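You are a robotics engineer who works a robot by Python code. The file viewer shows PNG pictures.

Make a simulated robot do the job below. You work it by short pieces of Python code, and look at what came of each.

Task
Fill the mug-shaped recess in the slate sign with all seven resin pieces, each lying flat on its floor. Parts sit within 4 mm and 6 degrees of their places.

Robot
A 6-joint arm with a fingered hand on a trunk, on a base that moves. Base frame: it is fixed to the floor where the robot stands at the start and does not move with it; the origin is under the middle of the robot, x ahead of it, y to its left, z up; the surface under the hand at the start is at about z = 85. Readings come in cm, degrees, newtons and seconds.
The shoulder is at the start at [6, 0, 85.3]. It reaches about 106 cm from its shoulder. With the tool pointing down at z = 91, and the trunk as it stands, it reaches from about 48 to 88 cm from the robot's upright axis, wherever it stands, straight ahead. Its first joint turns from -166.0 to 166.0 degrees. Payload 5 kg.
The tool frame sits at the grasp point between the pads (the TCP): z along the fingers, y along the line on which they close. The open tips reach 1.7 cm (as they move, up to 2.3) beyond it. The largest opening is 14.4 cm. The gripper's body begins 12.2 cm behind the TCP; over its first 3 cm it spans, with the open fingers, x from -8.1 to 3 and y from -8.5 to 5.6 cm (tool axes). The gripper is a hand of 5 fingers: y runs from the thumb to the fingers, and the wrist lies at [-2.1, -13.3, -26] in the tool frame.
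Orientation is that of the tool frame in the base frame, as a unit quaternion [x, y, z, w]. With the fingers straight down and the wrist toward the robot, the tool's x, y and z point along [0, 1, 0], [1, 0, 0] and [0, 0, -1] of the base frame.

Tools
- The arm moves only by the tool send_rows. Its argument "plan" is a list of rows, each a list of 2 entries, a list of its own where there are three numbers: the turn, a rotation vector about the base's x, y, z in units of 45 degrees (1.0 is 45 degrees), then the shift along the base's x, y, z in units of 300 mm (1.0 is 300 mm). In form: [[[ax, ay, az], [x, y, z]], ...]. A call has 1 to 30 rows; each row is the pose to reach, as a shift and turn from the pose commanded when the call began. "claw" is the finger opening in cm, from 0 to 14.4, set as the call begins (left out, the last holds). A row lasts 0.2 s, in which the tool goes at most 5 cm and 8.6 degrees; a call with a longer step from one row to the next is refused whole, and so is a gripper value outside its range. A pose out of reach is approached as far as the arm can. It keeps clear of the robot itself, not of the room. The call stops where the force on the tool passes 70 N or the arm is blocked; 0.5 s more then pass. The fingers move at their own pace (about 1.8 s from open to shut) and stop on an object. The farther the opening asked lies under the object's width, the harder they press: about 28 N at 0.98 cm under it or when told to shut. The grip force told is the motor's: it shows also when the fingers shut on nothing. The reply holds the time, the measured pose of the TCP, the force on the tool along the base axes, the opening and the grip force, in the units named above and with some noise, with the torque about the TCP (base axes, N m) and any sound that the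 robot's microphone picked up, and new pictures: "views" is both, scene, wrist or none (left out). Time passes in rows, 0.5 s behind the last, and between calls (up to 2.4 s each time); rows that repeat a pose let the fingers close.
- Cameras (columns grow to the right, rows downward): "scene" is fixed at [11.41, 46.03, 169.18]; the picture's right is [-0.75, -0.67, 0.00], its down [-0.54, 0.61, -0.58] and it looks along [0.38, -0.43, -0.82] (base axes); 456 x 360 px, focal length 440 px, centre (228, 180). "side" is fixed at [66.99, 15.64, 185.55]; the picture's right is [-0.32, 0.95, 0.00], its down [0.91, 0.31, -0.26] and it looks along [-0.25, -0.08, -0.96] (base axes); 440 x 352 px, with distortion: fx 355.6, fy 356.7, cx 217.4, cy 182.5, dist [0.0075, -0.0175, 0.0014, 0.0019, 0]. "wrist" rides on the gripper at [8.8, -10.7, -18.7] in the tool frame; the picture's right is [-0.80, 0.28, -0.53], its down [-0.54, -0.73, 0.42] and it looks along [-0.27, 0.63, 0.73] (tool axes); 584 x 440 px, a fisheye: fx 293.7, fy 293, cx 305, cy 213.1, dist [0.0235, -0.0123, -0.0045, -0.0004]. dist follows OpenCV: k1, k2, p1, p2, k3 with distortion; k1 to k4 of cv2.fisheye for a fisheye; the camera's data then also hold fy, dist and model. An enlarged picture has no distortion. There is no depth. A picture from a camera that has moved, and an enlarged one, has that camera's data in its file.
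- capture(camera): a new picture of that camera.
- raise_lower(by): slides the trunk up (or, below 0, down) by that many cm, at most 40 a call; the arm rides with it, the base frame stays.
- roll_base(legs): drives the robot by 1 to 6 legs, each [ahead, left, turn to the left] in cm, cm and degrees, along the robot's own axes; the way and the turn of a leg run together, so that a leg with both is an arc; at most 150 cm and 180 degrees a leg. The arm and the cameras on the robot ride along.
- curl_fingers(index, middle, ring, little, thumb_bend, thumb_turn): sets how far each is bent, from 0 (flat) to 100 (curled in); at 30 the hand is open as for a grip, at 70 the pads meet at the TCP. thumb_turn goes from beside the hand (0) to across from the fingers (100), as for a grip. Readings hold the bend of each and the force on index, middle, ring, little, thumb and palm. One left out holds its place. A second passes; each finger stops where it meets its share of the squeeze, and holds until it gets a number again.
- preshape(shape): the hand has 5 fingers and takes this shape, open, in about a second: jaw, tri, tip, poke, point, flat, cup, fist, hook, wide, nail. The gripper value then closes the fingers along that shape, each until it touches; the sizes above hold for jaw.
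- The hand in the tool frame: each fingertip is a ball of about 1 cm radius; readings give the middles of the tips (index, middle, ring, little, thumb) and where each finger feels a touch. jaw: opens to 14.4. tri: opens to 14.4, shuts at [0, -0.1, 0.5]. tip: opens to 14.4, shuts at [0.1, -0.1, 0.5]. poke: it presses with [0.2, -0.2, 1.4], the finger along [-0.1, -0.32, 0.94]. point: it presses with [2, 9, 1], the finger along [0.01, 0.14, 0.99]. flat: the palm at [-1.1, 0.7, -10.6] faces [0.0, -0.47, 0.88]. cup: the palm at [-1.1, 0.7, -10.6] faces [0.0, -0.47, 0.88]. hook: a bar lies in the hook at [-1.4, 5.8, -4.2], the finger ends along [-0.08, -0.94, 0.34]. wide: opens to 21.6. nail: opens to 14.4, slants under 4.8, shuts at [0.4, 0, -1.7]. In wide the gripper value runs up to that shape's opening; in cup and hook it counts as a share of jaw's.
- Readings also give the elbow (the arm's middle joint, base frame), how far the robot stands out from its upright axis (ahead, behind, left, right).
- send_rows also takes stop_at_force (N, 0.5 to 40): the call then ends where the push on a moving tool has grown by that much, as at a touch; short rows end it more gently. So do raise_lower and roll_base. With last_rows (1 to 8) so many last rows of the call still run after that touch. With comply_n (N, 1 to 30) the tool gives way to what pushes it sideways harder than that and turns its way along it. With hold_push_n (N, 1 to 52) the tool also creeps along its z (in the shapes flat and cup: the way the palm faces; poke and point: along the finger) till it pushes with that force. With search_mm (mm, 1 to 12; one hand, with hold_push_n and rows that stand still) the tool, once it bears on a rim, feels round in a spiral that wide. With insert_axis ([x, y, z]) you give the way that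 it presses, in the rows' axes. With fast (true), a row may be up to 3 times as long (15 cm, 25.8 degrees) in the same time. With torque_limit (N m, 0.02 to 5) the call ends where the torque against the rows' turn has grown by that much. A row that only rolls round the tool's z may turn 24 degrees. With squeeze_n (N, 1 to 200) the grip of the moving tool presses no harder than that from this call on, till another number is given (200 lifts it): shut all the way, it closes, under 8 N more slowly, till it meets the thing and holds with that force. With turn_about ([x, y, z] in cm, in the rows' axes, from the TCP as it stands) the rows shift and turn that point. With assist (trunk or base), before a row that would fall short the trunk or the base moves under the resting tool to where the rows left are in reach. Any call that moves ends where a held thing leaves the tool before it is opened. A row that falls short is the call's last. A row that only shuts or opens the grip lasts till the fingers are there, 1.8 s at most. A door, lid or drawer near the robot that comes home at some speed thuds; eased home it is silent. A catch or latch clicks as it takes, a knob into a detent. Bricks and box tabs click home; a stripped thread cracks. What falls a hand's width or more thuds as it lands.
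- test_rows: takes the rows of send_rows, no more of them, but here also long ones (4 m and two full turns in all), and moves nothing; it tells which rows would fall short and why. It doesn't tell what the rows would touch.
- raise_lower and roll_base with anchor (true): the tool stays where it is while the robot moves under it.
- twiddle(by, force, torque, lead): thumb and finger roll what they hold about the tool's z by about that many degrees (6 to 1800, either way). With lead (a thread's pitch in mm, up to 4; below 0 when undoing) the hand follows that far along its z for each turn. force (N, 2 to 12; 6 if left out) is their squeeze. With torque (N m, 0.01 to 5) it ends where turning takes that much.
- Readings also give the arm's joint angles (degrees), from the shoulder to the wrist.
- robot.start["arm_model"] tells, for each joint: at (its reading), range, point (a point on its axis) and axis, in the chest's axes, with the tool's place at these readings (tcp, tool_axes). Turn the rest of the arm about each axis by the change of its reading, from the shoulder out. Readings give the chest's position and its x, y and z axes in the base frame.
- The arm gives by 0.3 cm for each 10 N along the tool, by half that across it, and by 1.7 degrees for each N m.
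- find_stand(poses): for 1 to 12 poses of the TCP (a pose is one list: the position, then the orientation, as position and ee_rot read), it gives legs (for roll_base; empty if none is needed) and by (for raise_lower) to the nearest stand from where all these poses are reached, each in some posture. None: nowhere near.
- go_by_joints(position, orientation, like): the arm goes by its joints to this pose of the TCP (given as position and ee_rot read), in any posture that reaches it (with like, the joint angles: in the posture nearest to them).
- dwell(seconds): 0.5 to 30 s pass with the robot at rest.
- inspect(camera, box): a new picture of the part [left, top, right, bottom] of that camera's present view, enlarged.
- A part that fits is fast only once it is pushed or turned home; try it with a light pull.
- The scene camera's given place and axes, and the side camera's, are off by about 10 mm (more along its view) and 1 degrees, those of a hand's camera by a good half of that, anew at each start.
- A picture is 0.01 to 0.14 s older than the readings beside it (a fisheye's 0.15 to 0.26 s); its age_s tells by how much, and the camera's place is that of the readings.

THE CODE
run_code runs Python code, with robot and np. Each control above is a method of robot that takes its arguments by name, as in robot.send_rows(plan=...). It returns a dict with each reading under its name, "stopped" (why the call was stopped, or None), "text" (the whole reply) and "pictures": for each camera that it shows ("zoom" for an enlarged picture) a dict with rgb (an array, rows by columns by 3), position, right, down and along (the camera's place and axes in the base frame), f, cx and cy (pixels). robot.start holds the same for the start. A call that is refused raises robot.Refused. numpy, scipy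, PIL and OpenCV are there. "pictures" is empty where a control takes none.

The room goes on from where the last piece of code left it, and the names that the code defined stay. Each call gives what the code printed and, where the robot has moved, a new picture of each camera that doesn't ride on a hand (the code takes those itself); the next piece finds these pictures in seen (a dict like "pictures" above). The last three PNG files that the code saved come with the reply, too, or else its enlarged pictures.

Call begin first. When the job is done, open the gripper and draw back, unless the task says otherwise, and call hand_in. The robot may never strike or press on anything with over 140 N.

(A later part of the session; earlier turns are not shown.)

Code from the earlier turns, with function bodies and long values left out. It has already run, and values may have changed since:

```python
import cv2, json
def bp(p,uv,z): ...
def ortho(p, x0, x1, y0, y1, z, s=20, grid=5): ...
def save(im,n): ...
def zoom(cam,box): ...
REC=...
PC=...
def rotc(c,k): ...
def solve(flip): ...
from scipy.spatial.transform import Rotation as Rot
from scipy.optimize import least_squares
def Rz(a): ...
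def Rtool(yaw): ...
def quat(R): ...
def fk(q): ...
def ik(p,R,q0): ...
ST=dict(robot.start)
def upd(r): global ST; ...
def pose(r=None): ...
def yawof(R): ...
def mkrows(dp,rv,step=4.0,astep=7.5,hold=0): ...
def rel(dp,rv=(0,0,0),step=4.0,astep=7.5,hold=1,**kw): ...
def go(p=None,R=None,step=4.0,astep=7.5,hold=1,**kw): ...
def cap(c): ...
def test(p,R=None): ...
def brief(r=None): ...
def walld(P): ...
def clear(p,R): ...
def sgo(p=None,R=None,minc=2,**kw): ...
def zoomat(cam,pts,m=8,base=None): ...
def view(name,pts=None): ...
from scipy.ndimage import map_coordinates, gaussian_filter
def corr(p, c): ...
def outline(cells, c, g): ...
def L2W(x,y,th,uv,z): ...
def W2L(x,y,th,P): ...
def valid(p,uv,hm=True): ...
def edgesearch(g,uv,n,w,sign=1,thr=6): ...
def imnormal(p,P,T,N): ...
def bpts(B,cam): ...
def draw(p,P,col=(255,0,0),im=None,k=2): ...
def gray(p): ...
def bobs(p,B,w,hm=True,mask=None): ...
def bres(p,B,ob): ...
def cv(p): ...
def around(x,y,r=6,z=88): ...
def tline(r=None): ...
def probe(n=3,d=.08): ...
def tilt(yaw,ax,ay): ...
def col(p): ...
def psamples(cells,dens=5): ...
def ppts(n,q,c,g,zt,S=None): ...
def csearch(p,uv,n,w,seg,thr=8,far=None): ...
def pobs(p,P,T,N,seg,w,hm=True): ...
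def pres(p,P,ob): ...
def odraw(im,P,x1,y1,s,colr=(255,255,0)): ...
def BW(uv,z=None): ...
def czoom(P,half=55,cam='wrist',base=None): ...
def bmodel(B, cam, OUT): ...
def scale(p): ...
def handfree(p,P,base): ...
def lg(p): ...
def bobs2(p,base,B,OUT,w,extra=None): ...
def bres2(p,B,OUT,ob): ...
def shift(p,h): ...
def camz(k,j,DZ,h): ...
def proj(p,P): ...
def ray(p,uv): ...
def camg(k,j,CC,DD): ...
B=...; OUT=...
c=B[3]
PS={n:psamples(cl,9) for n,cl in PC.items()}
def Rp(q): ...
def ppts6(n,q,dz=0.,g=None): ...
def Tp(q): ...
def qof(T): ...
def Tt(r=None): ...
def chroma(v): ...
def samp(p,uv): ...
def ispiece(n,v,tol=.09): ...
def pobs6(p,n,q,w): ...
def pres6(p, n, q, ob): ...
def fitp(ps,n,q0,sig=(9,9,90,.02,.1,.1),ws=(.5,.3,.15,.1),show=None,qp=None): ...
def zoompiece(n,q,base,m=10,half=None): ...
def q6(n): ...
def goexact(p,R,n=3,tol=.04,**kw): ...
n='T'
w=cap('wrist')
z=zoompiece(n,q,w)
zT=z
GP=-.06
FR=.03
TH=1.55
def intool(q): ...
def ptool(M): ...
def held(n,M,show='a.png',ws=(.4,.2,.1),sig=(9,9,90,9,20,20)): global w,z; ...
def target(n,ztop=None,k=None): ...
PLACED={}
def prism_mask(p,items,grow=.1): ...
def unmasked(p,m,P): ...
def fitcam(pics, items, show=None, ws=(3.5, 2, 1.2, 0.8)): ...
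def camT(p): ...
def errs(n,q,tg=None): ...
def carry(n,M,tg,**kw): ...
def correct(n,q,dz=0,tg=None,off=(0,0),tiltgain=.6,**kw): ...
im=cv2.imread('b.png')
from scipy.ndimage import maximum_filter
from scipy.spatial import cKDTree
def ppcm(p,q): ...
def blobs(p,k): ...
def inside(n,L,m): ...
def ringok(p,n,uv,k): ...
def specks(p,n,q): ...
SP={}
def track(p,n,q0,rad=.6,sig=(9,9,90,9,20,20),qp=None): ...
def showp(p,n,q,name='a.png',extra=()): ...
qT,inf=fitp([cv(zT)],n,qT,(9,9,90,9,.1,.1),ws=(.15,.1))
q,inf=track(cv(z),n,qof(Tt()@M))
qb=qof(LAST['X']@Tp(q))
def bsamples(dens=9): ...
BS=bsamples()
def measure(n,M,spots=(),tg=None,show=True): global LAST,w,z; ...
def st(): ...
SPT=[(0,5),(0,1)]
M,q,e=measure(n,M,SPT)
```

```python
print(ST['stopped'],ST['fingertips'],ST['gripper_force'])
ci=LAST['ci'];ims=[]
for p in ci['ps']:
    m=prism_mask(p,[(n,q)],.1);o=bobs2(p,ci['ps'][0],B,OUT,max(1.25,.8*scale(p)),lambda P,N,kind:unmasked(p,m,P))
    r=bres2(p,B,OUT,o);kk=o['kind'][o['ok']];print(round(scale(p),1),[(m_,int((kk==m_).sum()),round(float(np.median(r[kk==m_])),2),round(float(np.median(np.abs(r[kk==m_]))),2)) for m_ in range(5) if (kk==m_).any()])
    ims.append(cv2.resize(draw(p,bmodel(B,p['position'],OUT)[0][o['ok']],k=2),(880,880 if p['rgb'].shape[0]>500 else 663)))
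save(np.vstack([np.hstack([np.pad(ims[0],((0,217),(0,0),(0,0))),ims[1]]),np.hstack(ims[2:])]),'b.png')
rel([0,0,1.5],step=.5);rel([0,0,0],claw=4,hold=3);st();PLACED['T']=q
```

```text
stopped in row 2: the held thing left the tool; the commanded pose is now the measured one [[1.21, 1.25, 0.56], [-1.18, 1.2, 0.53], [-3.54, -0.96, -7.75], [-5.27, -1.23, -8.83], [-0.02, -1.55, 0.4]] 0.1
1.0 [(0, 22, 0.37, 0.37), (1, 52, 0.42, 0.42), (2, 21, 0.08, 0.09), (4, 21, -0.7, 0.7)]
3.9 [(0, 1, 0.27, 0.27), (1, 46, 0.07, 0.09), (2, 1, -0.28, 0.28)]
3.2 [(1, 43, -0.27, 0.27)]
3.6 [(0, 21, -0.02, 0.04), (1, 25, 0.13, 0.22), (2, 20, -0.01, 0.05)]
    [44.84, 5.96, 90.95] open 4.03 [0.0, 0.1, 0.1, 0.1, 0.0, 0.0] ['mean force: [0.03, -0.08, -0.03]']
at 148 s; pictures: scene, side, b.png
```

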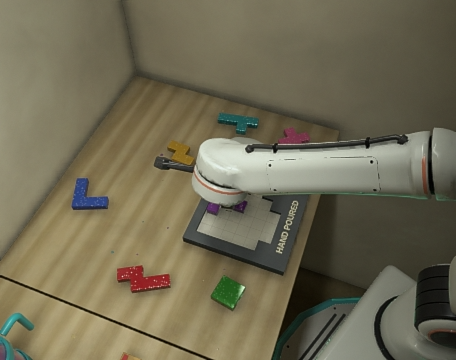

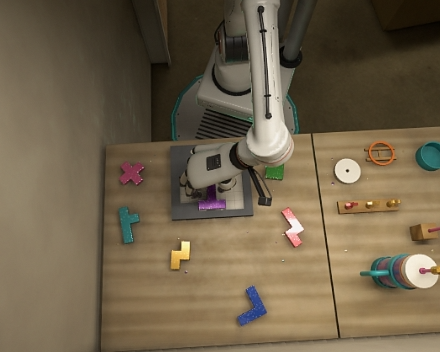

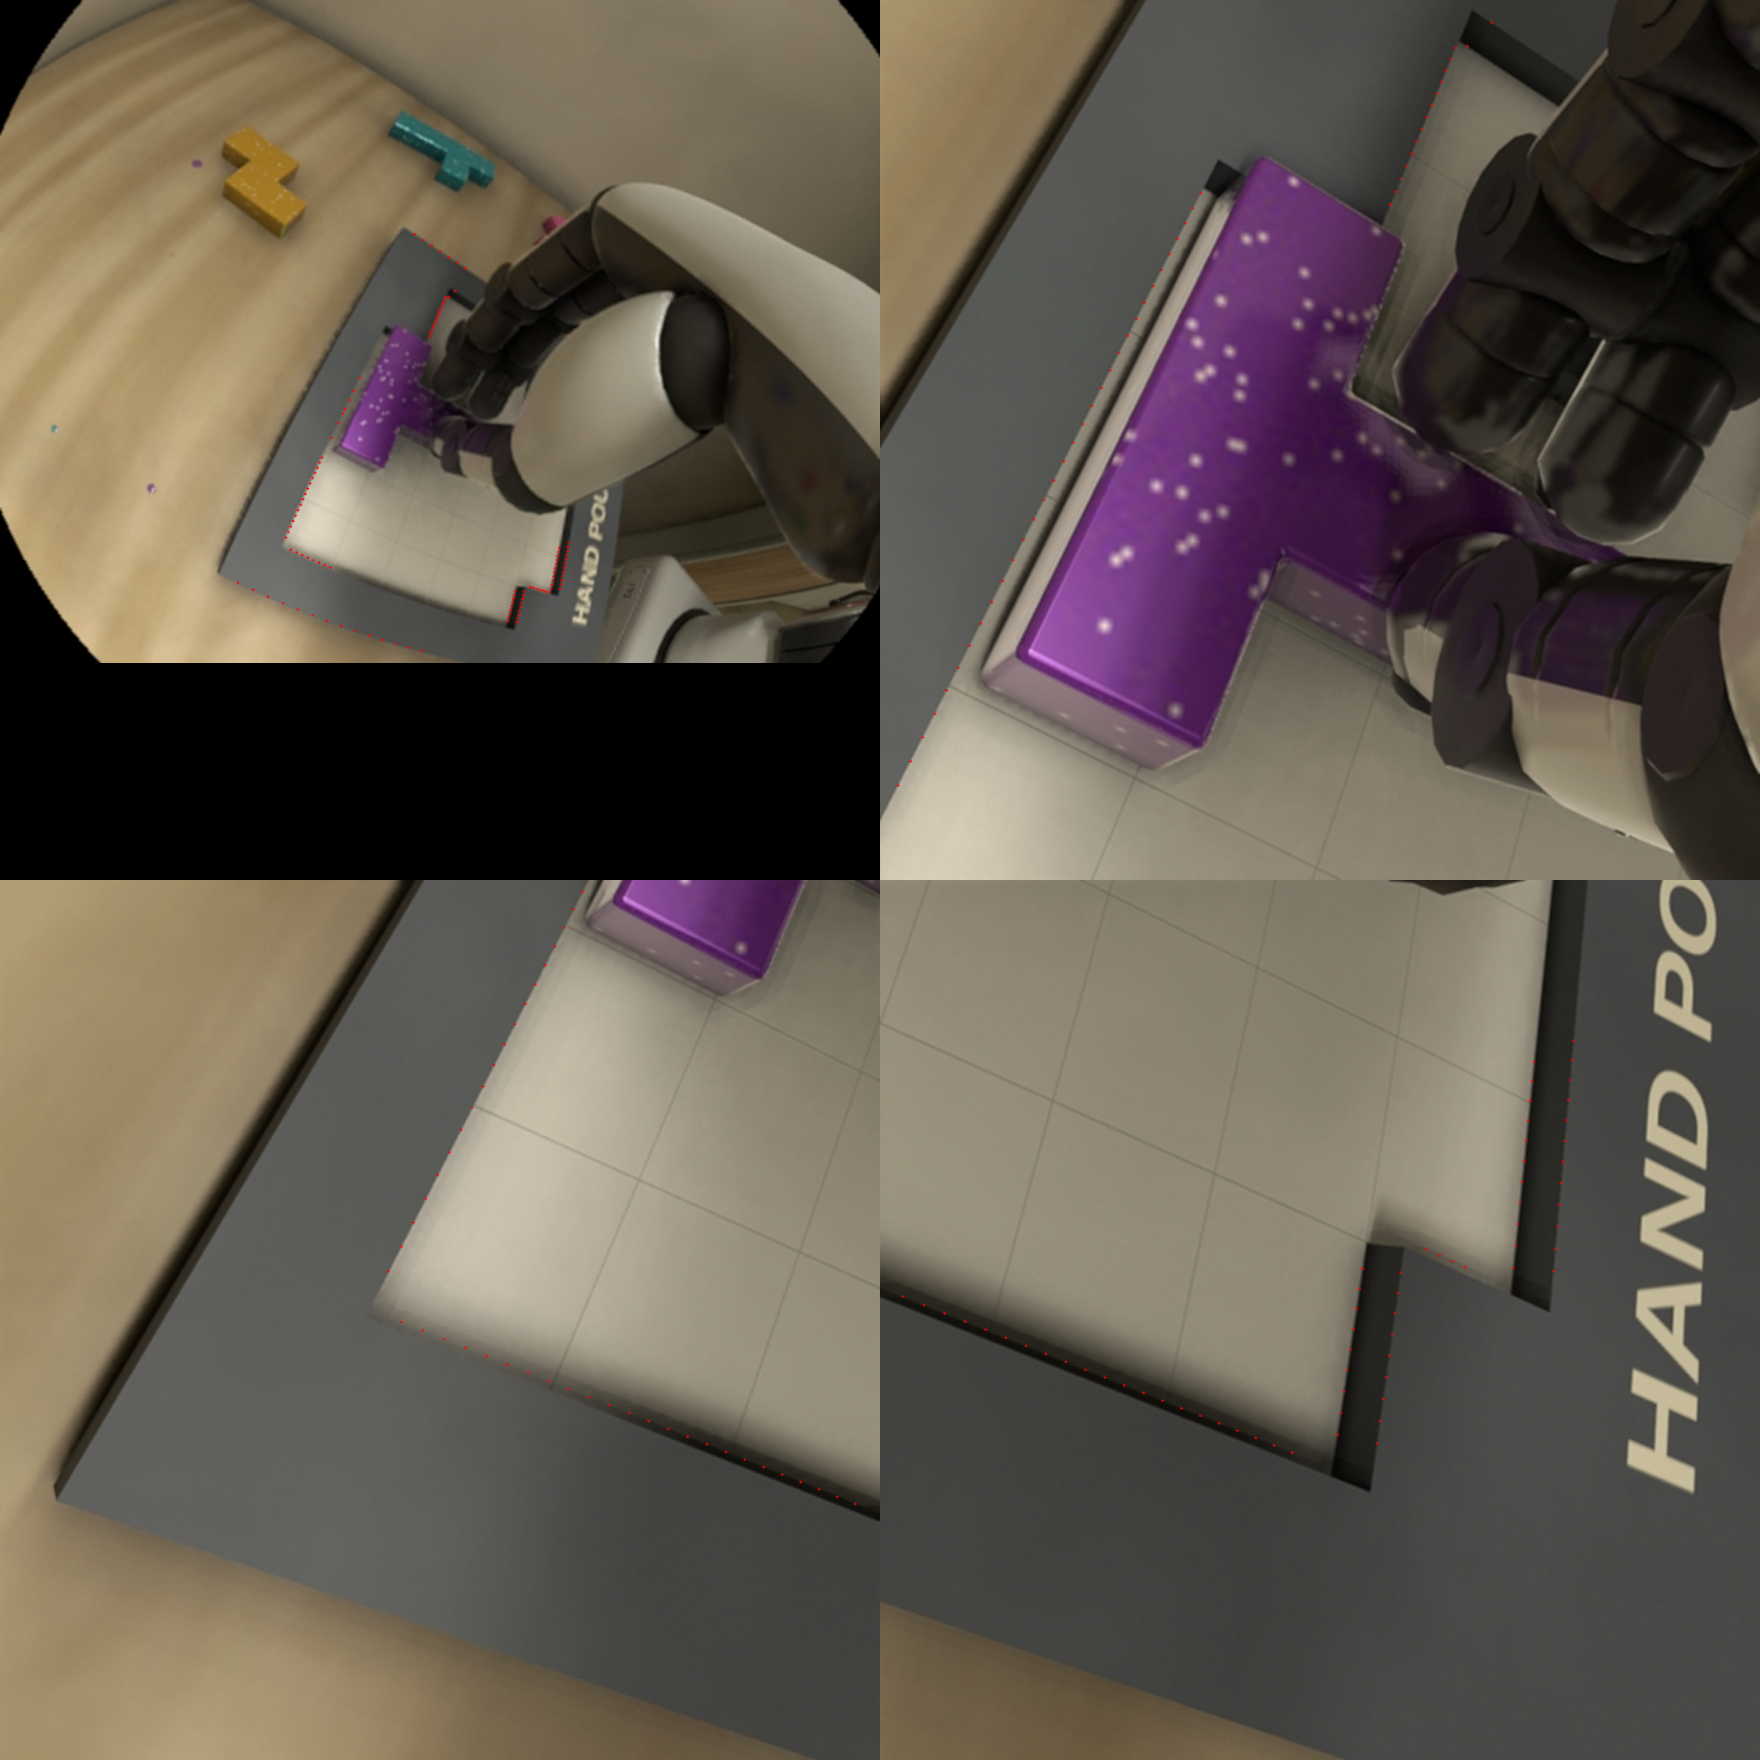

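```python
GS=[]
for (i,j) in REC:
    for nb,nn_ in (((i+1,j),(1,0)),((i,j+1),(0,1))):
        if nb in REC:
            for t in (-.3,-.15,0,.15,.3): GS.append([i+.5*nn_[0]+t*nn_[1],j+.5*nn_[1]+t*nn_[0],*nn_])
GS=np.array(GS)
def bmodel(B,cam,OUT):
    x,y,th,c,g,zt,d=B[:7]
    P=L2W(x,y,th,BS[:,:2]*c+g*BS[:,2:],zt);N=L2W(0,0,th,BS[:,2:],0)
    dv=np.array(cam)-P;sl=-(dv*N).sum(1)/dv[:,2]
    Pb=P.copy();Pb[:,2]-=d
    t=np.linspace(.03,.97,50);u0,u1,v0,v1=OUT
    O=np.vstack([np.c_[u0+0*t,v0+(v1-v0)*t],np.c_[u1+0*t,v0+(v1-v0)*t],np.c_[u0+(u1-u0)*t,v0+0*t],np.c_[u0+(u1-u0)*t,v1+0*t]])
    On=np.repeat([[-1,0],[1,0],[0,-1],[0,1.]],50,0)
    Po=L2W(x,y,th,O,zt);No=L2W(0,0,th,On,0);dv=np.array(cam)-Po;so=(dv*No).sum(1)/dv[:,2]
    Pg=L2W(x,y,th,GS[:,:2]*c,zt-d);Ng=L2W(0,0,th,GS[:,2:],0)
    PP=np.vstack([P,Pb,Po,Pg]);NN=np.vstack([N,N,No,Ng])
    pol=np.r_[np.where(sl>0,1,-1),-np.ones(len(P)),np.where(so>0,-1,1),np.ones(len(Pg))]
    use=np.r_[(sl>.2)|(sl<-.15),sl>.2,(so<-.05)|(so>.2),np.ones(len(Pg),bool)]
    kind=np.r_[np.where(sl>0,0,1),2*np.ones(len(P)),np.where(so>0,3,4),5*np.ones(len(Pg))]
    return PP,np.cross(NN,[0,0,1]),NN,pol,use,kind
def aux(p):
    lg(p)
    if 'rb' not in p:
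        a=p['rgb'].astype(float);p['rb']=gaussian_filter(a[...,0]-.5*a[...,2],.5 if p.get('model') else 1.)
    col(p)
def bobs2(p,base,B,OUT,w,extra=None):
    P,T,N,pol,use,kind=bmodel(B,p['position'],OUT);uv,n=imnormal(p,P,T,N)
    ok=use&valid(p,uv)&handfree(p,P,base)&(((P-p['position'])@p['along'])>3)
    if extra is not None: ok&=extra(P,N,kind)
    n=n*pol[:,None];o=np.zeros(len(P))
    for sel,g_ in (((kind<4),p['lg']),(kind==4,p['rb'])):
        i=np.where(ok&sel)[0]
        if len(i): o[i],good,st_=edgesearch(g_,uv[i],n[i],w,1,3);ok[i]&=good
    i=np.where(ok&(kind==5))[0]
    if p.get('model') or scale(p)<2: ok[i]=False
    elif len(i):
        t=np.arange(-w-2.5,w+2.51,.25);tn=np.c_[-n[i,1],n[i,0]]
        v=np.mean([map_coordinates(p['lg'],((uv[i]+a*tn)[:,None,:]+t[None,:,None]*n[i][:,None,:]).transpose(2,0,1)[::-1],order=3,mode='nearest') for a in(-4,-2,0,2,4)],0)
        d=(v[:,:-20]+v[:,20:])/2-v[:,10:-10];sym=np.abs(v[:,:-20]-v[:,20:]);tt=t[10:-10];k=d.argmax(1);ii=np.arange(len(k));kk=np.clip(k,1,len(tt)-2)
        a,b,c_=d[ii,kk-1],d[ii,kk],d[ii,kk+1];o[i]=tt[kk]+.25*np.clip(.5*(a-c_)/np.minimum(a-2*b+c_,-1e-6),-1,1);ok[i]&=(k==kk)&(b>1.5)&(sym[ii,kk]<1.5*b)&(v.min(1)>50)
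    return dict(ok=ok,uv=uv+o[:,None]*n,n=n,kind=kind)
def fitcam(pics,items,show=None,ws=(3.5,2,1.2,.7)):
    d=np.zeros(6);sig=np.array([.15,.15,.15,.3,.3,.3])
    for p in pics: aux(p)
    base=[cv(p) for p in pics]
    for w_ in ws:
        ps=[corr(p,d) for p in base];obs=[]
        for p in ps:
            m=prism_mask(p,items,.05+.05*w_)
            obs.append(bobs2(p,ps[0],B,OUT,max(1.25,round(4*w_*scale(p))/4),lambda P,N,kind:unmasked(p,m,P)))
        def f(x): return np.concatenate([bres2(corr(p,x),B,OUT,o)/((.6 if p.get('model') else .3)*max(1,w_*scale(p)/3)) for p,o in zip(base,obs)])
        for it in range(6):
            r=f(d);J=np.stack([(f(d+1e-4*e)-r)/1e-4 for e in np.eye(6)],1);wt=.3/(1+r**2)
            H=J.T@(J*wt[:,None])+np.diag(1/sig**2);d=d-np.linalg.solve(H,J.T@(wt*r)+d/sig**2)
    ps=[corr(p,d) for p in base]
    return d,dict(n=len(r),med=np.median(np.abs(r)),H=H,ps=ps,obs=obs)
def camrep(ci,name=None):
    ims=[]
    for p,o in zip(ci['ps'],ci['obs']):
        r=bres2(p,B,OUT,o);kk=o['kind'][o['ok']];print('  ',round(scale(p),1),[(m_,int((kk==m_).sum()),round(float(np.median(r[kk==m_])),2),round(float(np.median(np.abs(r[kk==m_]))),2)) for m_ in range(6) if (kk==m_).any()])
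        im=draw(p,bmodel(B,p['position'],OUT)[0][o['ok']],k=1);ims.append(np.pad(im,((0,584-im.shape[0]),(0,584-im.shape[1]),(0,0))))
    while len(ims)%3: ims.append(ims[0]*0)
    if name: save(np.vstack([np.hstack(ims[i:i+3]) for i in range(0,len(ims),3)]),name)
TV=[]
for p_,y_,spots in (([46,1,92],-60,[(0,5),(0,1),(5,4)]),([50,5,92],20,[(0,5),(0,1),(3,1)]),([51,12,92],100,[(1,1),(4,1),(5,3)])):
    sgo(p_,y_,hold=3);M=intool(PLACED['T']);PL=PLACED.pop('T');M,q,e=measure('T',M,spots);PLACED['T']=q;TV.append(LAST);camrep(LAST['ci'],'b.png')
```

```text
T: du -0.101 dv -0.197 dth -0.35 bottom over floor 0.10 tilt [ 0.3 -0.2] | o [ 5.01 -4.74  3.86] up [-0.4 -0.2] ang -171.53 n44/54 med0.001 | cam n644 med0.44 off [ 0.16  0.    0.12 -0.09]
   1.0 [(0, 71, 0.22, 0.23), (1, 27, 0.33, 0.33), (2, 77, 0.05, 0.11), (4, 42, 0.2, 0.2)]
   3.3 [(0, 11, -0.27, 0.27), (1, 21, 0.08, 0.1), (2, 24, -0.13, 0.14), (5, 59, 0.14, 0.17)]
   2.2 [(4, 26, 0.36, 0.36), (5, 34, 0.02, 0.05)]
   3.7 [(0, 18, 0.01, 0.02), (2, 26, -0.12, 0.12), (5, 102, 0.17, 0.17)]
   4.4 [(0, 19, -0.13, 0.24), (1, 27, 0.43, 0.49), (2, 40, -0.29, 0.29), (4, 5, -0.06, 0.06), (5, 15, -0.18, 0.18)]
T: du -0.094 dv -0.209 dth -0.38 bottom over floor 0.06 tilt [0. 0.] | o [ 3.21 -0.79  3.67] up [-0.1 -0.1] ang -91.10 n45/54 med0.001 | cam n629 med0.28 off [ 0.01 -0.04  0.03  0.2 ]
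   1.0 [(0, 59, 0.21, 0.21), (1, 17, 0.2, 0.2), (2, 60, 0.03, 0.08), (4, 98, 0.07, 0.09)]
   3.6 [(0, 16, -0.07, 0.07), (1, 14, 0.05, 0.06), (2, 20, -0.35, 0.35), (4, 20, 0.04, 0.05), (5, 56, -0.17, 0.22)]
   3.7 [(0, 17, -0.06, 0.06), (2, 17, -0.06, 0.06), (4, 32, 0.1, 0.14), (5, 40, 0.02, 0.05)]
   1.8 [(4, 23, 0.15, 0.15)]
   2.9 [(0, 20, -0.41, 0.41), (2, 24, -0.06, 0.06), (5, 96, 0.08, 0.09)]
T: du -0.078 dv -0.205 dth -0.42 bottom over floor 0.06 tilt [-0.1  0. ] | o [ 3.81 -3.86  3.63] up [0.3 0.3] ang -11.26 n39/54 med0.001 | cam n976 med0.37 off [0.14 0.02 0.04 0.14]
   1.0 [(0, 142, 0.21, 0.22), (1, 9, 0.11, 0.11), (2, 131, 0.11, 0.16), (4, 100, 0.18, 0.18)]
   3.2 [(0, 20, -0.21, 0.21), (2, 18, -0.13, 0.2), (5, 68, -0.11, 0.16)]
   3.1 [(0, 55, -0.02, 0.2), (1, 4, 0.8, 0.8), (2, 56, -0.15, 0.15), (4, 20, 0.1, 0.1), (5, 98, 0.16, 0.16)]
   2.1 [(0, 25, -0.02, 0.05), (1, 9, 0.54, 0.54), (2, 26, -0.13, 0.13), (4, 3, -0.26, 0.26), (5, 92, 0.01, 0.06)]
   2.5 [(0, 25, 0.07, 0.07), (2, 26, -0.38, 0.38), (5, 49, -0.01, 0.02)]
at 155 s; pictures: scene, side, a.png, b.png
```

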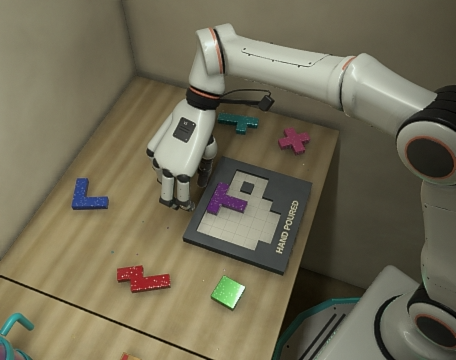

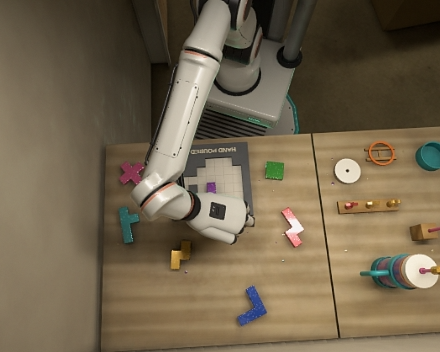

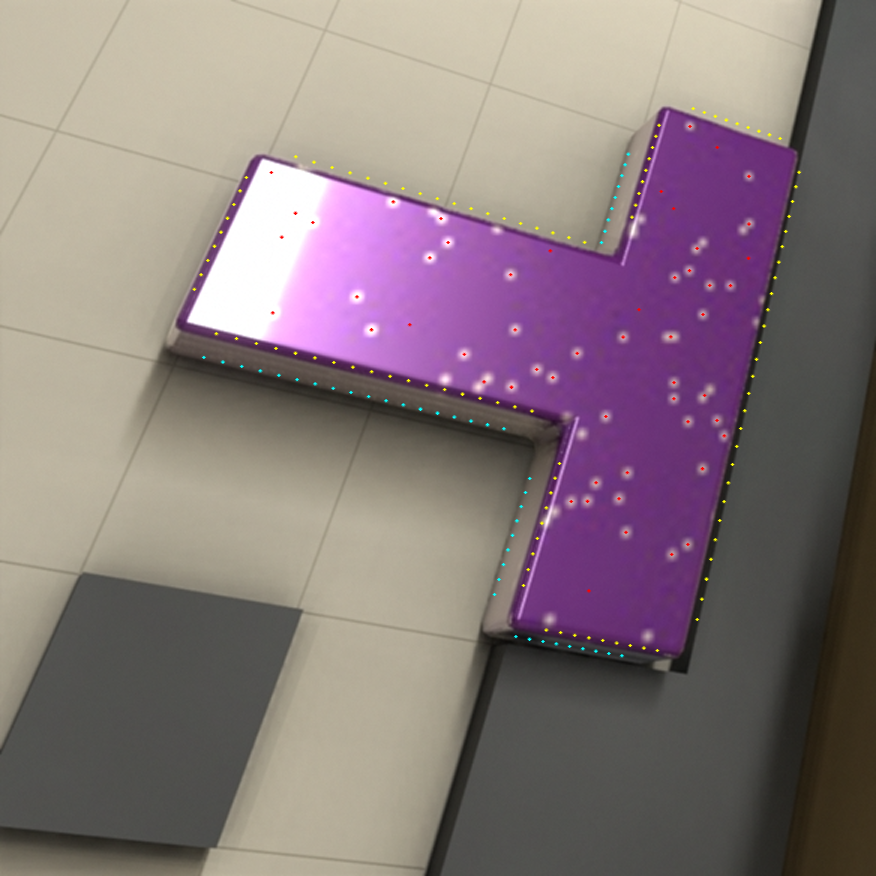

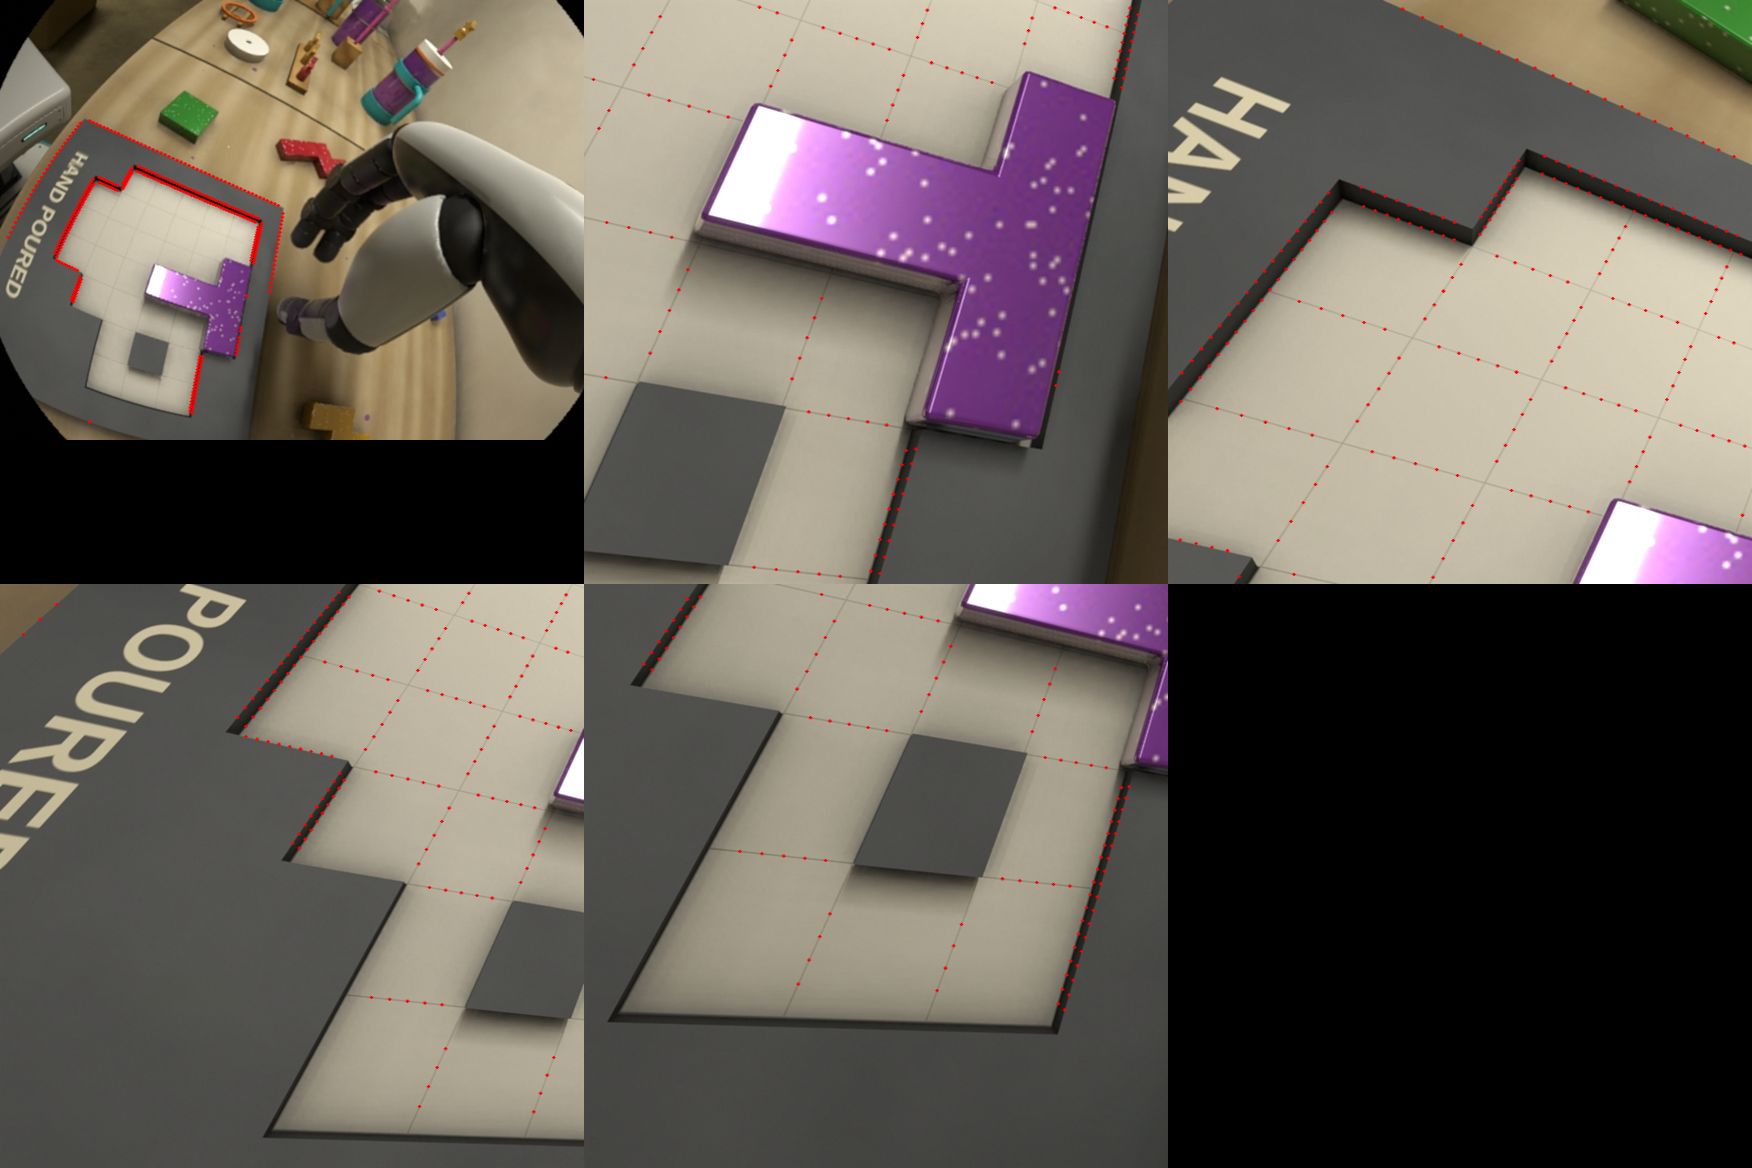

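```python
TH=1.6
def refit(n,views,gfree=True):
    # views: (camera, pose by specks). Finds where the outline lies in the specks' frame, and its inset.
    global GP
    x=np.array([0,0,0,GP,0.]);g0=GP
    def qq(q,x):
        D_=np.eye(4);D_[:3,:3]=Rz(x[2]);D_[:2,3]=x[:2];return qof(Tp(q)@D_)
    for w_ in (.15,.1):
        GP=x[3];ob=[pobs6(p,n,qq(q,x),max(2,round(w_*ppcm(p,q)*4)/4)) for p,q in views]
        def f(x):
            global GP,FR
            GP=x[3];FR=.03+x[4];return np.concatenate([pres6(p,n,qq(q,x),o)/ppcm(p,q)/.015 for (p,q),o in zip(views,ob)]+[[(x[3]-g0)/(1 if gfree else 1e-4),x[4]/(1 if gfree else 1e-4)]])
        s=least_squares(f,x,loss='cauchy',diff_step=None);x=s.x
    for (p,q),o in zip(views,ob):
        r=pres6(p,n,qq(q,x),o)/ppcm(p,q)/o['wt'][o['ok']];seg=PS[n][o['ok'],4];fr=o['front'][o['ok']]
        print('  ',[('%d%s'%(s_,'f' if fr[seg==s_].mean()>.5 else 'b'),round(float(np.median(r[seg==s_]))*10,2)) for s_ in np.unique(seg)])
    return x
vw=[(cv(zT),qT)]+[(t['pz'],t['q']) for t in TV]
x=refit('T',vw);print(np.round(x,3).tolist(),GP,FR)
```

```text
[('0f', -0.37), ('1b', 0.13), ('2f', -0.23), ('3b', 0.18), ('4b', 0.07), ('5b', 0.25), ('6b', 0.12), ('7f', 0.01)]
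   [('0f', 1.59), ('1b', -0.1), ('2f', 0.0), ('3b', -0.06), ('4b', 0.06), ('5b', -0.15), ('6b', 0.37), ('7f', -0.37)]
   [('0f', 0.31), ('1f', 1.35), ('2f', 0.06), ('3f', -0.02), ('4b', -0.05), ('5f', -0.47), ('6b', -0.12), ('7b', 0.05)]
   [('0b', 0.08), ('1f', -0.16), ('2b', 0.09), ('4f', 1.34), ('5f', -0.2), ('6f', 1.13), ('7b', -0.1)]
[0.043, 0.048, -0.098, -0.086, -0.086] -0.0862577249841097 -0.05588342585548807
at 155 s; pictures: none, as the robot has not moved
```

```python
FR=.03;GP=-.085
def refit(n,views,gfree=False,verbose=True):
    global GP
    x=np.array([0,0,0,GP,0.]);g0=GP
    def qq(p,q,x):
        # outline pose if the specks' map is shifted, turned and scaled (scaled about the camera)
        D_=np.eye(4);D_[:3,:3]=Rz(x[2]);D_[:2,3]=x[:2];T=Tp(q)@D_;o=np.array(p['position']);T[:3,3]=o+(T[:3,3]-o)*(1+x[4]/100);return qof(T)
    for w_ in (.25,.15,.1):
        GP=x[3];ob=[pobs6(p,n,qq(p,q,x),max(2,round(w_*ppcm(p,q)*4)/4)) for p,q in views]
        for o in ob: o['ok']&=o['sl']<-.03
        def f(x):
            global GP
            GP=x[3];return np.concatenate([pres6(p,n,qq(p,q,x),o)/ppcm(p,q)/(w_/7) for (p,q),o in zip(views,ob)]+[[(x[3]-g0)/(1 if gfree else 1e-3),x[4]/.3]])
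        s=least_squares(f,x,loss='cauchy');x=s.x
    if verbose:
      for (p,q),o in zip(views,ob):
        r=pres6(p,n,qq(p,q,x),o)/ppcm(p,q);seg=PS[n][o['ok'],4]
        print('  ',[(int(s_),int((seg==s_).sum()),round(float(np.median(r[seg==s_]))*10,2)) for s_ in np.unique(seg)])
    GP=g0;print('  refit',np.round(x,3).tolist(),'sd',np.round(np.sqrt(np.diag(np.linalg.inv(s.jac.T@s.jac))),3).tolist())
    return x,[qq(p,q,x) for p,q in views]
def applyfit(n,x): SP[n]=((SP[n]-[x[0],x[1],0])@Rz(x[2]))*(1+x[4]/100)
x,_=refit('T',vw,True);x,qs=refit('T',vw);applyfit('T',x)
for t in TV: q,inf=track(t['pz'],'T',t['q']);print(errs('T',q),q)
PLACED['T']=q
sgo([47,7,94],-68);upd(robot.preshape(shape='nail'));rel([0,0,0],claw=3.6,hold=3);print(ST['fingertips'],ST['opening'])
n='T';G=L2W(*q[:3],[[2.55+.3,0]],0)[0]
sgo([G[0],G[1],89.5],q[2],hold=2,step=1.5);PLACED.pop('T');M,q,e=measure(n,intool(q),[(0,5),(0,1)])
```

```text
[(1, 8, 0.06), (3, 9, 0.11), (4, 17, 0.08), (5, 8, 0.12), (6, 8, 0.11)]
   [(1, 6, 0.33), (3, 9, -0.16), (4, 16, 0.06), (5, 8, -0.24), (6, 9, 0.33)]
   [(4, 16, -0.04), (6, 7, -0.13), (7, 27, 0.06)]
   [(0, 9, 0.02), (2, 10, 0.04), (7, 27, -0.08)]
  refit [0.038, 0.049, -0.067, -0.089, 0.028] sd [0.003, 0.004, 0.06, 0.004, 0.155]
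   [(1, 8, 0.1), (3, 9, 0.1), (4, 17, 0.07), (5, 8, 0.21), (6, 9, 0.1)]
   [(1, 3, -0.1), (3, 9, -0.18), (4, 16, 0.07), (5, 8, -0.2), (6, 9, 0.31)]
   [(4, 16, -0.02), (6, 7, -0.16), (7, 27, 0.06)]
   [(0, 9, 0.03), (2, 8, 0.06), (7, 27, -0.08)]
  refit [0.041, 0.048, -0.078, -0.085, 0.166] sd [0.003, 0.004, 0.059, 0.001, 0.099]
[-0.04 -0.24 -0.42  0.01] [ 48.15   7.57 -68.62  88.28   0.3   -0.22]
[-0.04 -0.23 -0.46 -0.03] [ 48.17   7.58 -68.66  88.23   0.     0.  ]
[-0.04 -0.24 -0.49 -0.02] [ 48.16   7.58 -68.69  88.23  -0.06   0.02]
[[0.25, 2.83, -1.55], [-1.29, -0.61, -6.72], [-3.53, -1.02, -7.76], [-5.15, -1.17, -8.77], [0.17, -3.09, -1.73]] 3.61
T: du -0.023 dv -0.273 dth -0.50 bottom over floor -0.06 tilt [-0.   0.1] | o [ 2.75 -0.05  1.27] up [-0.1 -0.3] ang -179.89 n38/54 med0.001 | cam n264 med0.44 off [ 0.14  0.05 -0.14 -0.02]
at 165 s; pictures: scene, side, a.png
```

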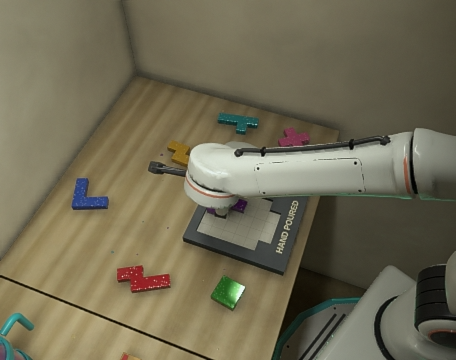

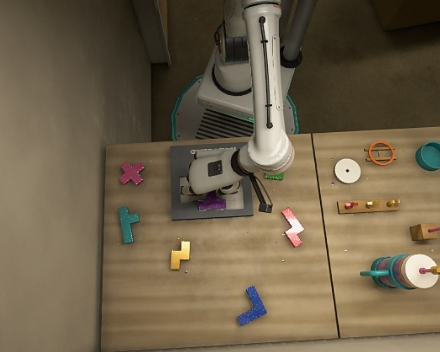

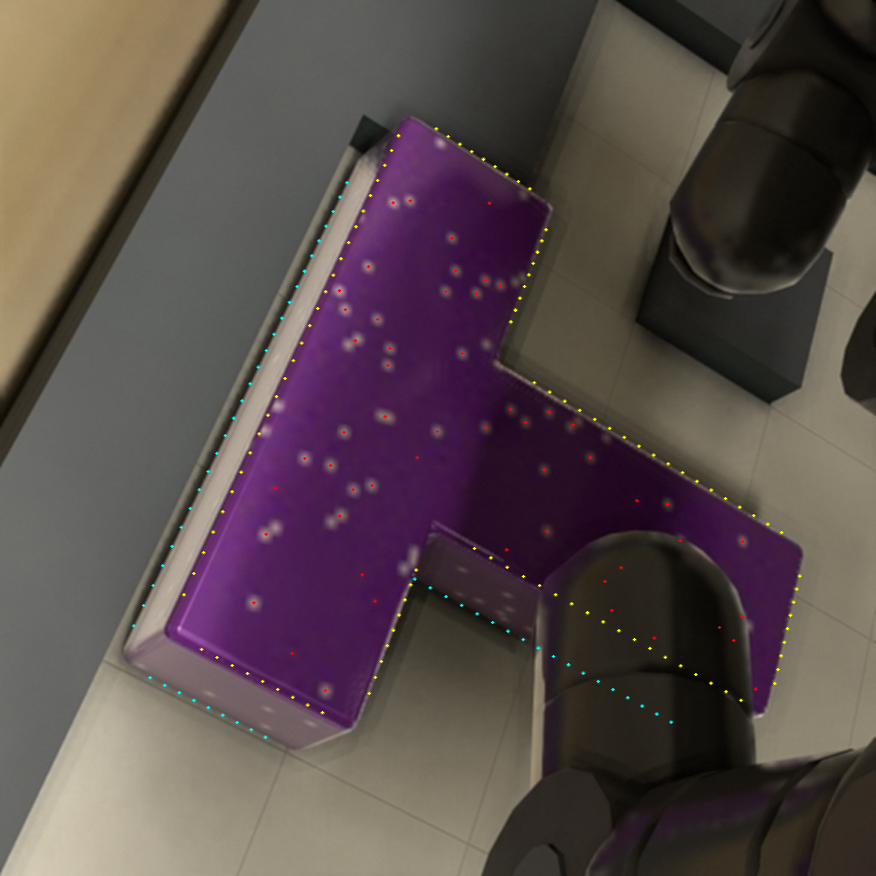

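```python
rel([0,0,-2.3],step=.7,hold=0,stop_at_force=2.5);st()
rel([0,0,-1.6],step=.1,hold=0,stop_at_force=2);st();print(tline())
M,q,e=measure(n,intool(qof(np.linalg.inv(LAST['X'])@Tp(q))),[(0,5),(0,1)])
a=zoomat('scene',around(46,7,7,90),m=0);save(cv2.resize(a['rgb'],None,fx=2,fy=2),'b.png');save(w['rgb'],'c.png')
```

```text
[45.41, 6.52, 87.26] open 3.61 [0.0, 0.0, 0.0, 0.0, 0.0, 0.1] [] 
    [45.59, 6.61, 85.71] open 3.62 [0.1, 0.0, 0.1, 0.0, 0.0, 0.1] [] STOP
[]
T: du -0.041 dv -0.251 dth -0.49 bottom over floor 0.01 tilt [ 0.1 -0.1] | o [ 2.78  0.03 -2.63] up [-0.  -0.1] ang -179.91 n40/54 med0.001 | cam n263 med0.49 off [-0.04 -0.01 -0.07 -0.03]
at 170 s; pictures: scene, side, a.png, b.png, c.png
```

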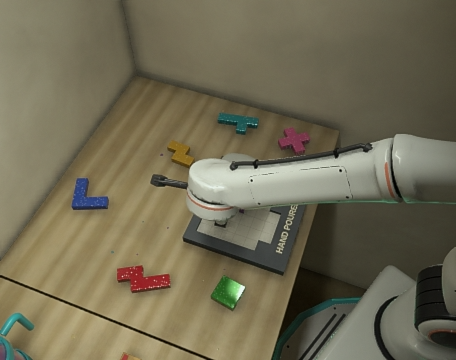

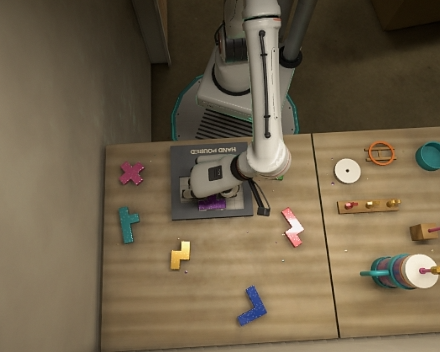

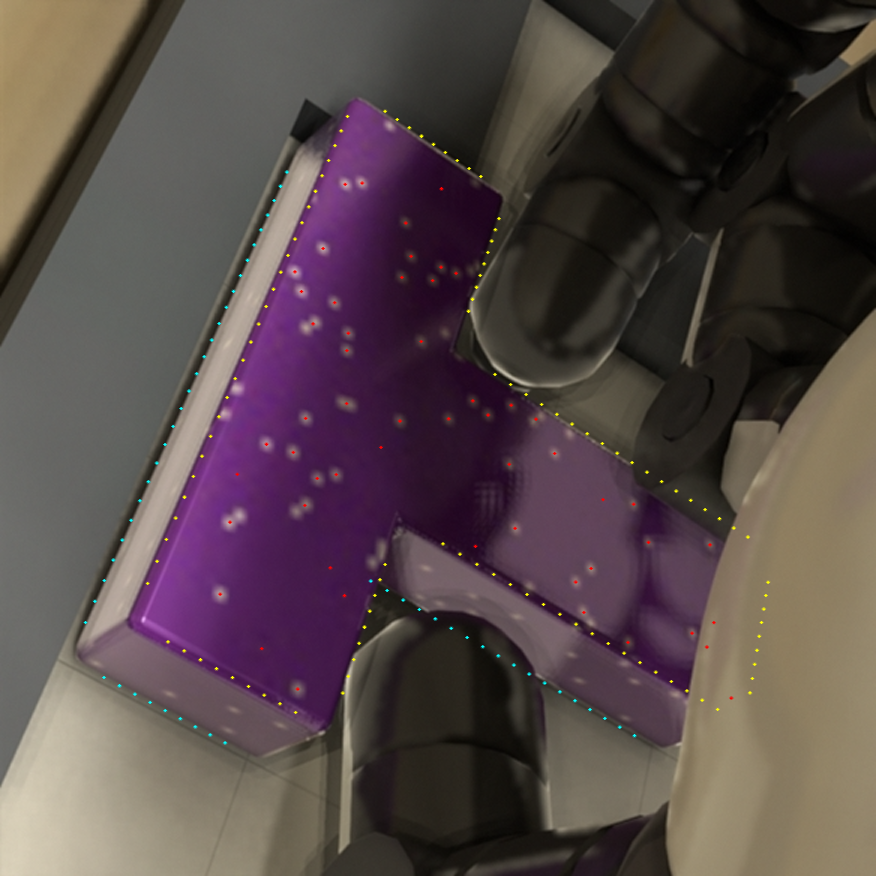

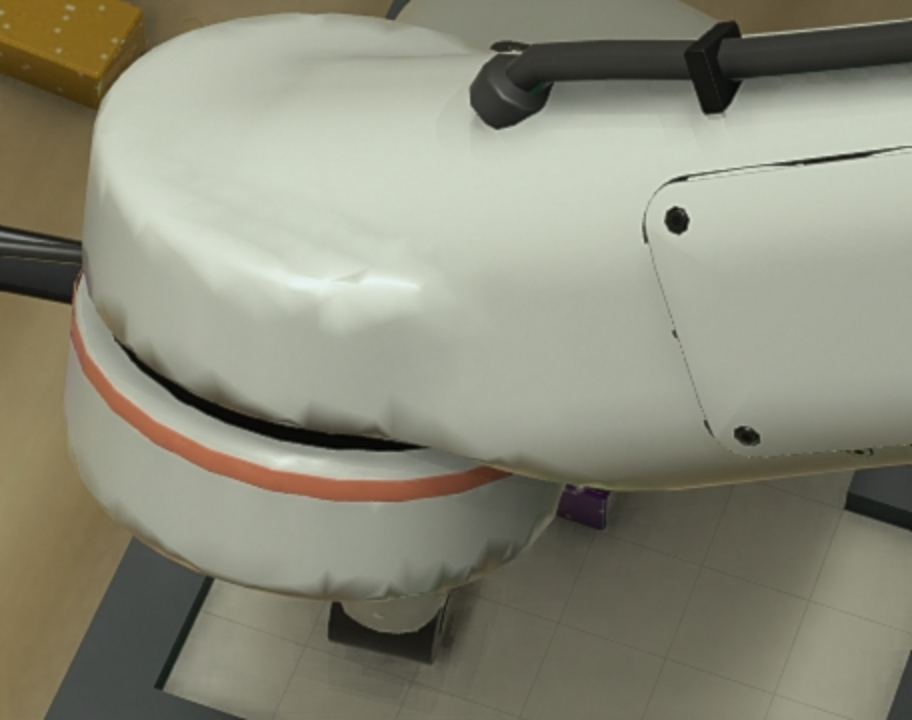

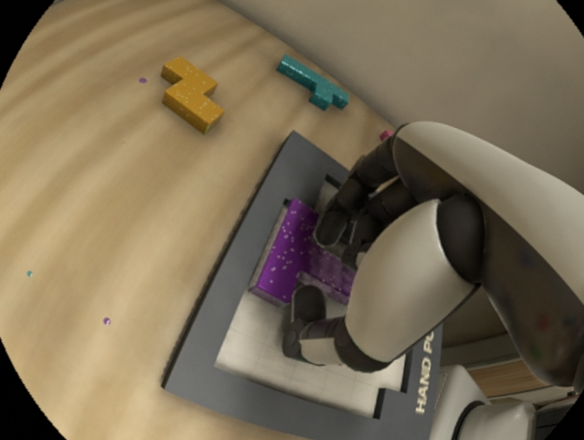

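```python
def inhand(n,M,show=True):
    global w,z
    w=cap('wrist');q=qof(Tt()@M);z=zoompiece(n,q,w,14);q,inf=track(cv(z),n,q);M=intool(q)
    print('   t',ST['clock'],ptool(M),'n%d'%inf['n'],'open',ST['opening'],ST['finger forces'],[l for l in tline() if l.startswith('touch')],ST['stopped'] or '')
    if show: showp(cv(z),n,q)
    return M
qw=qof(Tt()@M)
rel([0,0,.65],step=.3,hold=2);M=inhand(n,intool(qw))
rel([0,0,0],hold=6,claw=0,squeeze_n=6);M=inhand(n,M);print(ST['fingertips'])
rel([0,0,.35],step=.1,hold=2);M=inhand(n,M)
for i in range(3):
    upd(robot.dwell(seconds=4));M=inhand(n,M)
```

```text
t 171.3 o [ 2.84  0.11 -1.9 ] up [ 0.1 -0.2] ang -179.87 n43 open 3.62 [0.0, 0.1, 0.0, 0.0, 0.0, 0.1] [] 
   t 174.1 o [ 2.75 -0.06 -1.83] up [-0.  -0.3] ang 179.74 n42 open 1.86 [4.6, 0.0, 0.0, 0.0, 5.6, 0.0] ['touch: [[0.21, 1.11, -1.22], -, -, -, [0.19, -1.44, -1.11]]'] 
[[0.42, 1.8, -1.61], [-1.24, -0.27, -8.4], [-3.62, -0.7, -9.2], [-5.24, -0.77, -9.96], [0.24, -2.04, -1.87]]
   t 175.4 o [ 2.83 -0.24 -1.4 ] up [ 0.1 -0.2] ang 179.21 n40 open 1.78 [4.4, 0.0, 0.0, 0.0, 4.4, 0.0] ['touch: [[0.01, 1.09, -0.84], -, -, -, [-0.08, -1.38, -0.77]]'] 
   t 179.4 o [ 2.82 -0.24 -1.38] up [ 0.5 -0.2] ang 179.18 n42 open 1.78 [4.4, 0.1, 0.0, 0.0, 4.5, 0.0] ['touch: [[0.06, 1.07, -0.9], -, -, -, [-0.08, -1.39, -0.83]]'] 
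   t 183.4 o [ 2.83 -0.21 -1.38] up [ 0.5 -0.2] ang 179.50 n41 open 1.79 [4.6, 0.0, 0.0, 0.1, 4.8, 0.0] ['touch: [[-0.05, 1.19, -0.93], -, -, -, [-0.02, -1.36, -0.79]]'] 
   t 187.4 o [ 2.83 -0.2  -1.37] up [ 0.5 -0.2] ang 179.62 n42 open 1.74 [4.5, 0.0, 0.0, 0.1, 4.6, 0.1] ['touch: [[0.17, 1.11, -0.86], -, -, -, [-0.15, -1.38, -0.66]]']
at 187 s; pictures: scene, side, a.png
```

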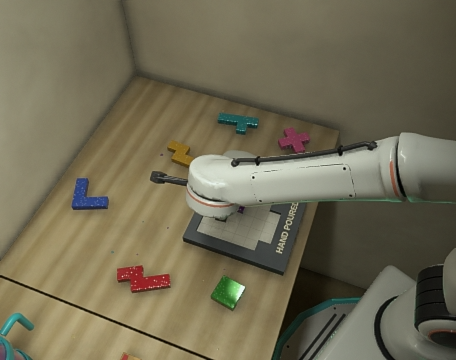

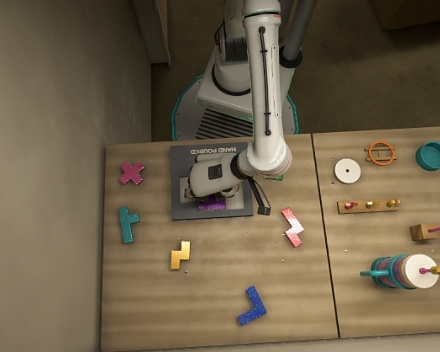

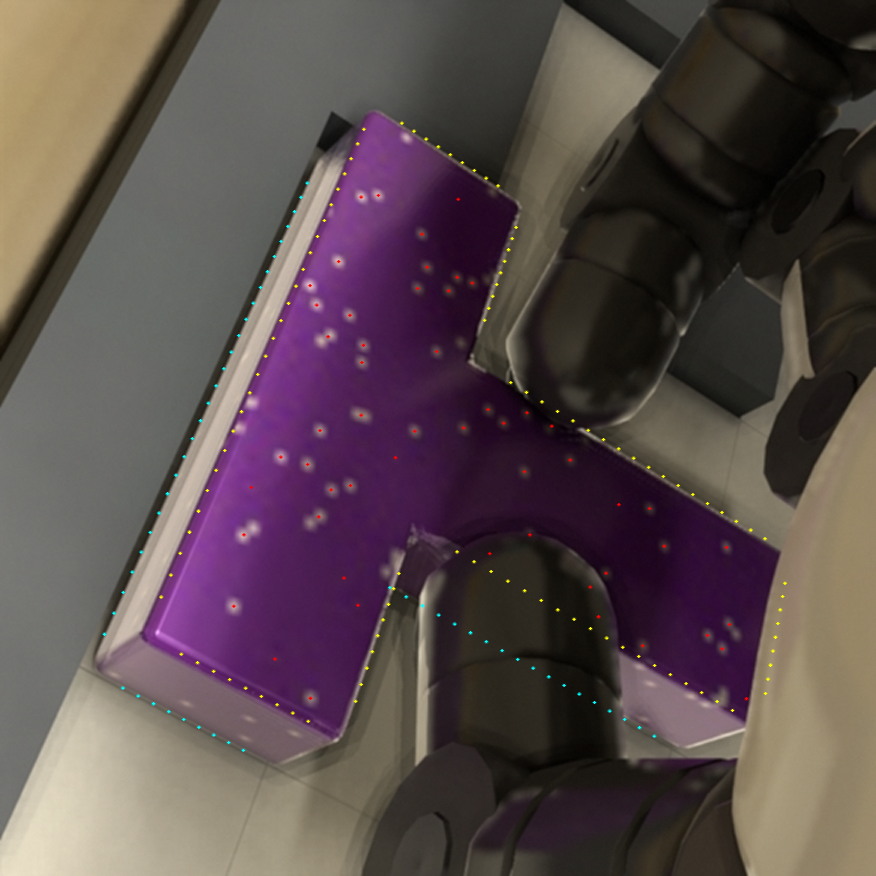

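```python
rel([0,0,.15],step=.05,hold=2);M=inhand(n,M,False)
rel([0,0,0],claw=3.3,hold=3);qw=qof(Tt()@M)
rel([0,0,-(M[2,3]+2.28)],step=.3,hold=2);M=inhand(n,intool(qw),False)
rel([0,0,0],hold=6,claw=0,squeeze_n=6);M=inhand(n,M,False);print(ST['fingertips'])
rel([0,0,.35],step=.1,hold=2);M=inhand(n,M,False)
for i in range(3):
    upd(robot.dwell(seconds=4));M=inhand(n,M)
```

```text
t 188.5 o [ 3.01  0.   -1.46] up [ 1.2 -0.1] ang -178.22 n38 open 1.73 [4.4, 0.0, 0.0, 0.0, 4.5, 0.1] ['touch: [[0.19, 1.07, -0.96], -, -, -, [-0.16, -1.42, -0.73]]'] 
   t 191.6 o [ 2.76 -0.1  -2.  ] up [-0.1 -0.2] ang -178.90 n40 open 3.29 [0.0, 0.0, 0.0, 0.0, 0.0, 0.0] [] 
   t 193.8 o [ 2.84 -0.18 -2.04] up [-0.  -0.2] ang 179.87 n43 open 1.87 [5.1, 0.0, 0.0, 0.0, 4.9, 0.0] ['touch: [[0.38, 0.95, -1.56], -, -, -, [0.32, -1.44, -1.7]]'] 
[[0.38, 1.79, -1.63], [-1.15, -0.29, -8.35], [-3.62, -0.59, -9.22], [-5.14, -0.82, -10.03], [0.35, -2.39, -1.78]]
   t 195.2 o [ 2.87 -0.1  -2.1 ] up [ 2.4 -0. ] ang 179.45 n44 open 1.87 [5.1, 0.1, 0.1, 0.1, 5.0, 0.0] ['touch: [[0.35, 0.88, -1.65], -, -, -, [0.32, -1.54, -1.74]]'] 
   t 199.2 o [ 2.87 -0.11 -2.1 ] up [ 2.4 -0.1] ang 179.45 n43 open 1.87 [5.0, 0.1, 0.0, 0.0, 4.9, 0.1] ['touch: [[0.38, 1.01, -1.54], -, -, -, [0.32, -1.52, -1.75]]'] 
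   t 203.2 o [ 2.87 -0.02 -2.07] up [2.4 2.6] ang -179.30 n46 open 1.79 [5.0, 0.0, 0.0, 0.0, 5.2, 0.0] ['touch: [[0.42, 1.0, -1.51], -, -, -, [0.31, -1.42, -1.67]]'] 
   t 207.2 o [ 2.84 -0.23 -2.13] up [2.7 0. ] ang 178.21 n42 open 1.87 [5.6, 0.0, 0.0, 0.0, 5.5, 0.0] ['touch: [[0.42, 1.02, -1.58], -, -, -, [0.29, -1.52, -1.74]]']
at 207 s; pictures: scene, side, a.png
```

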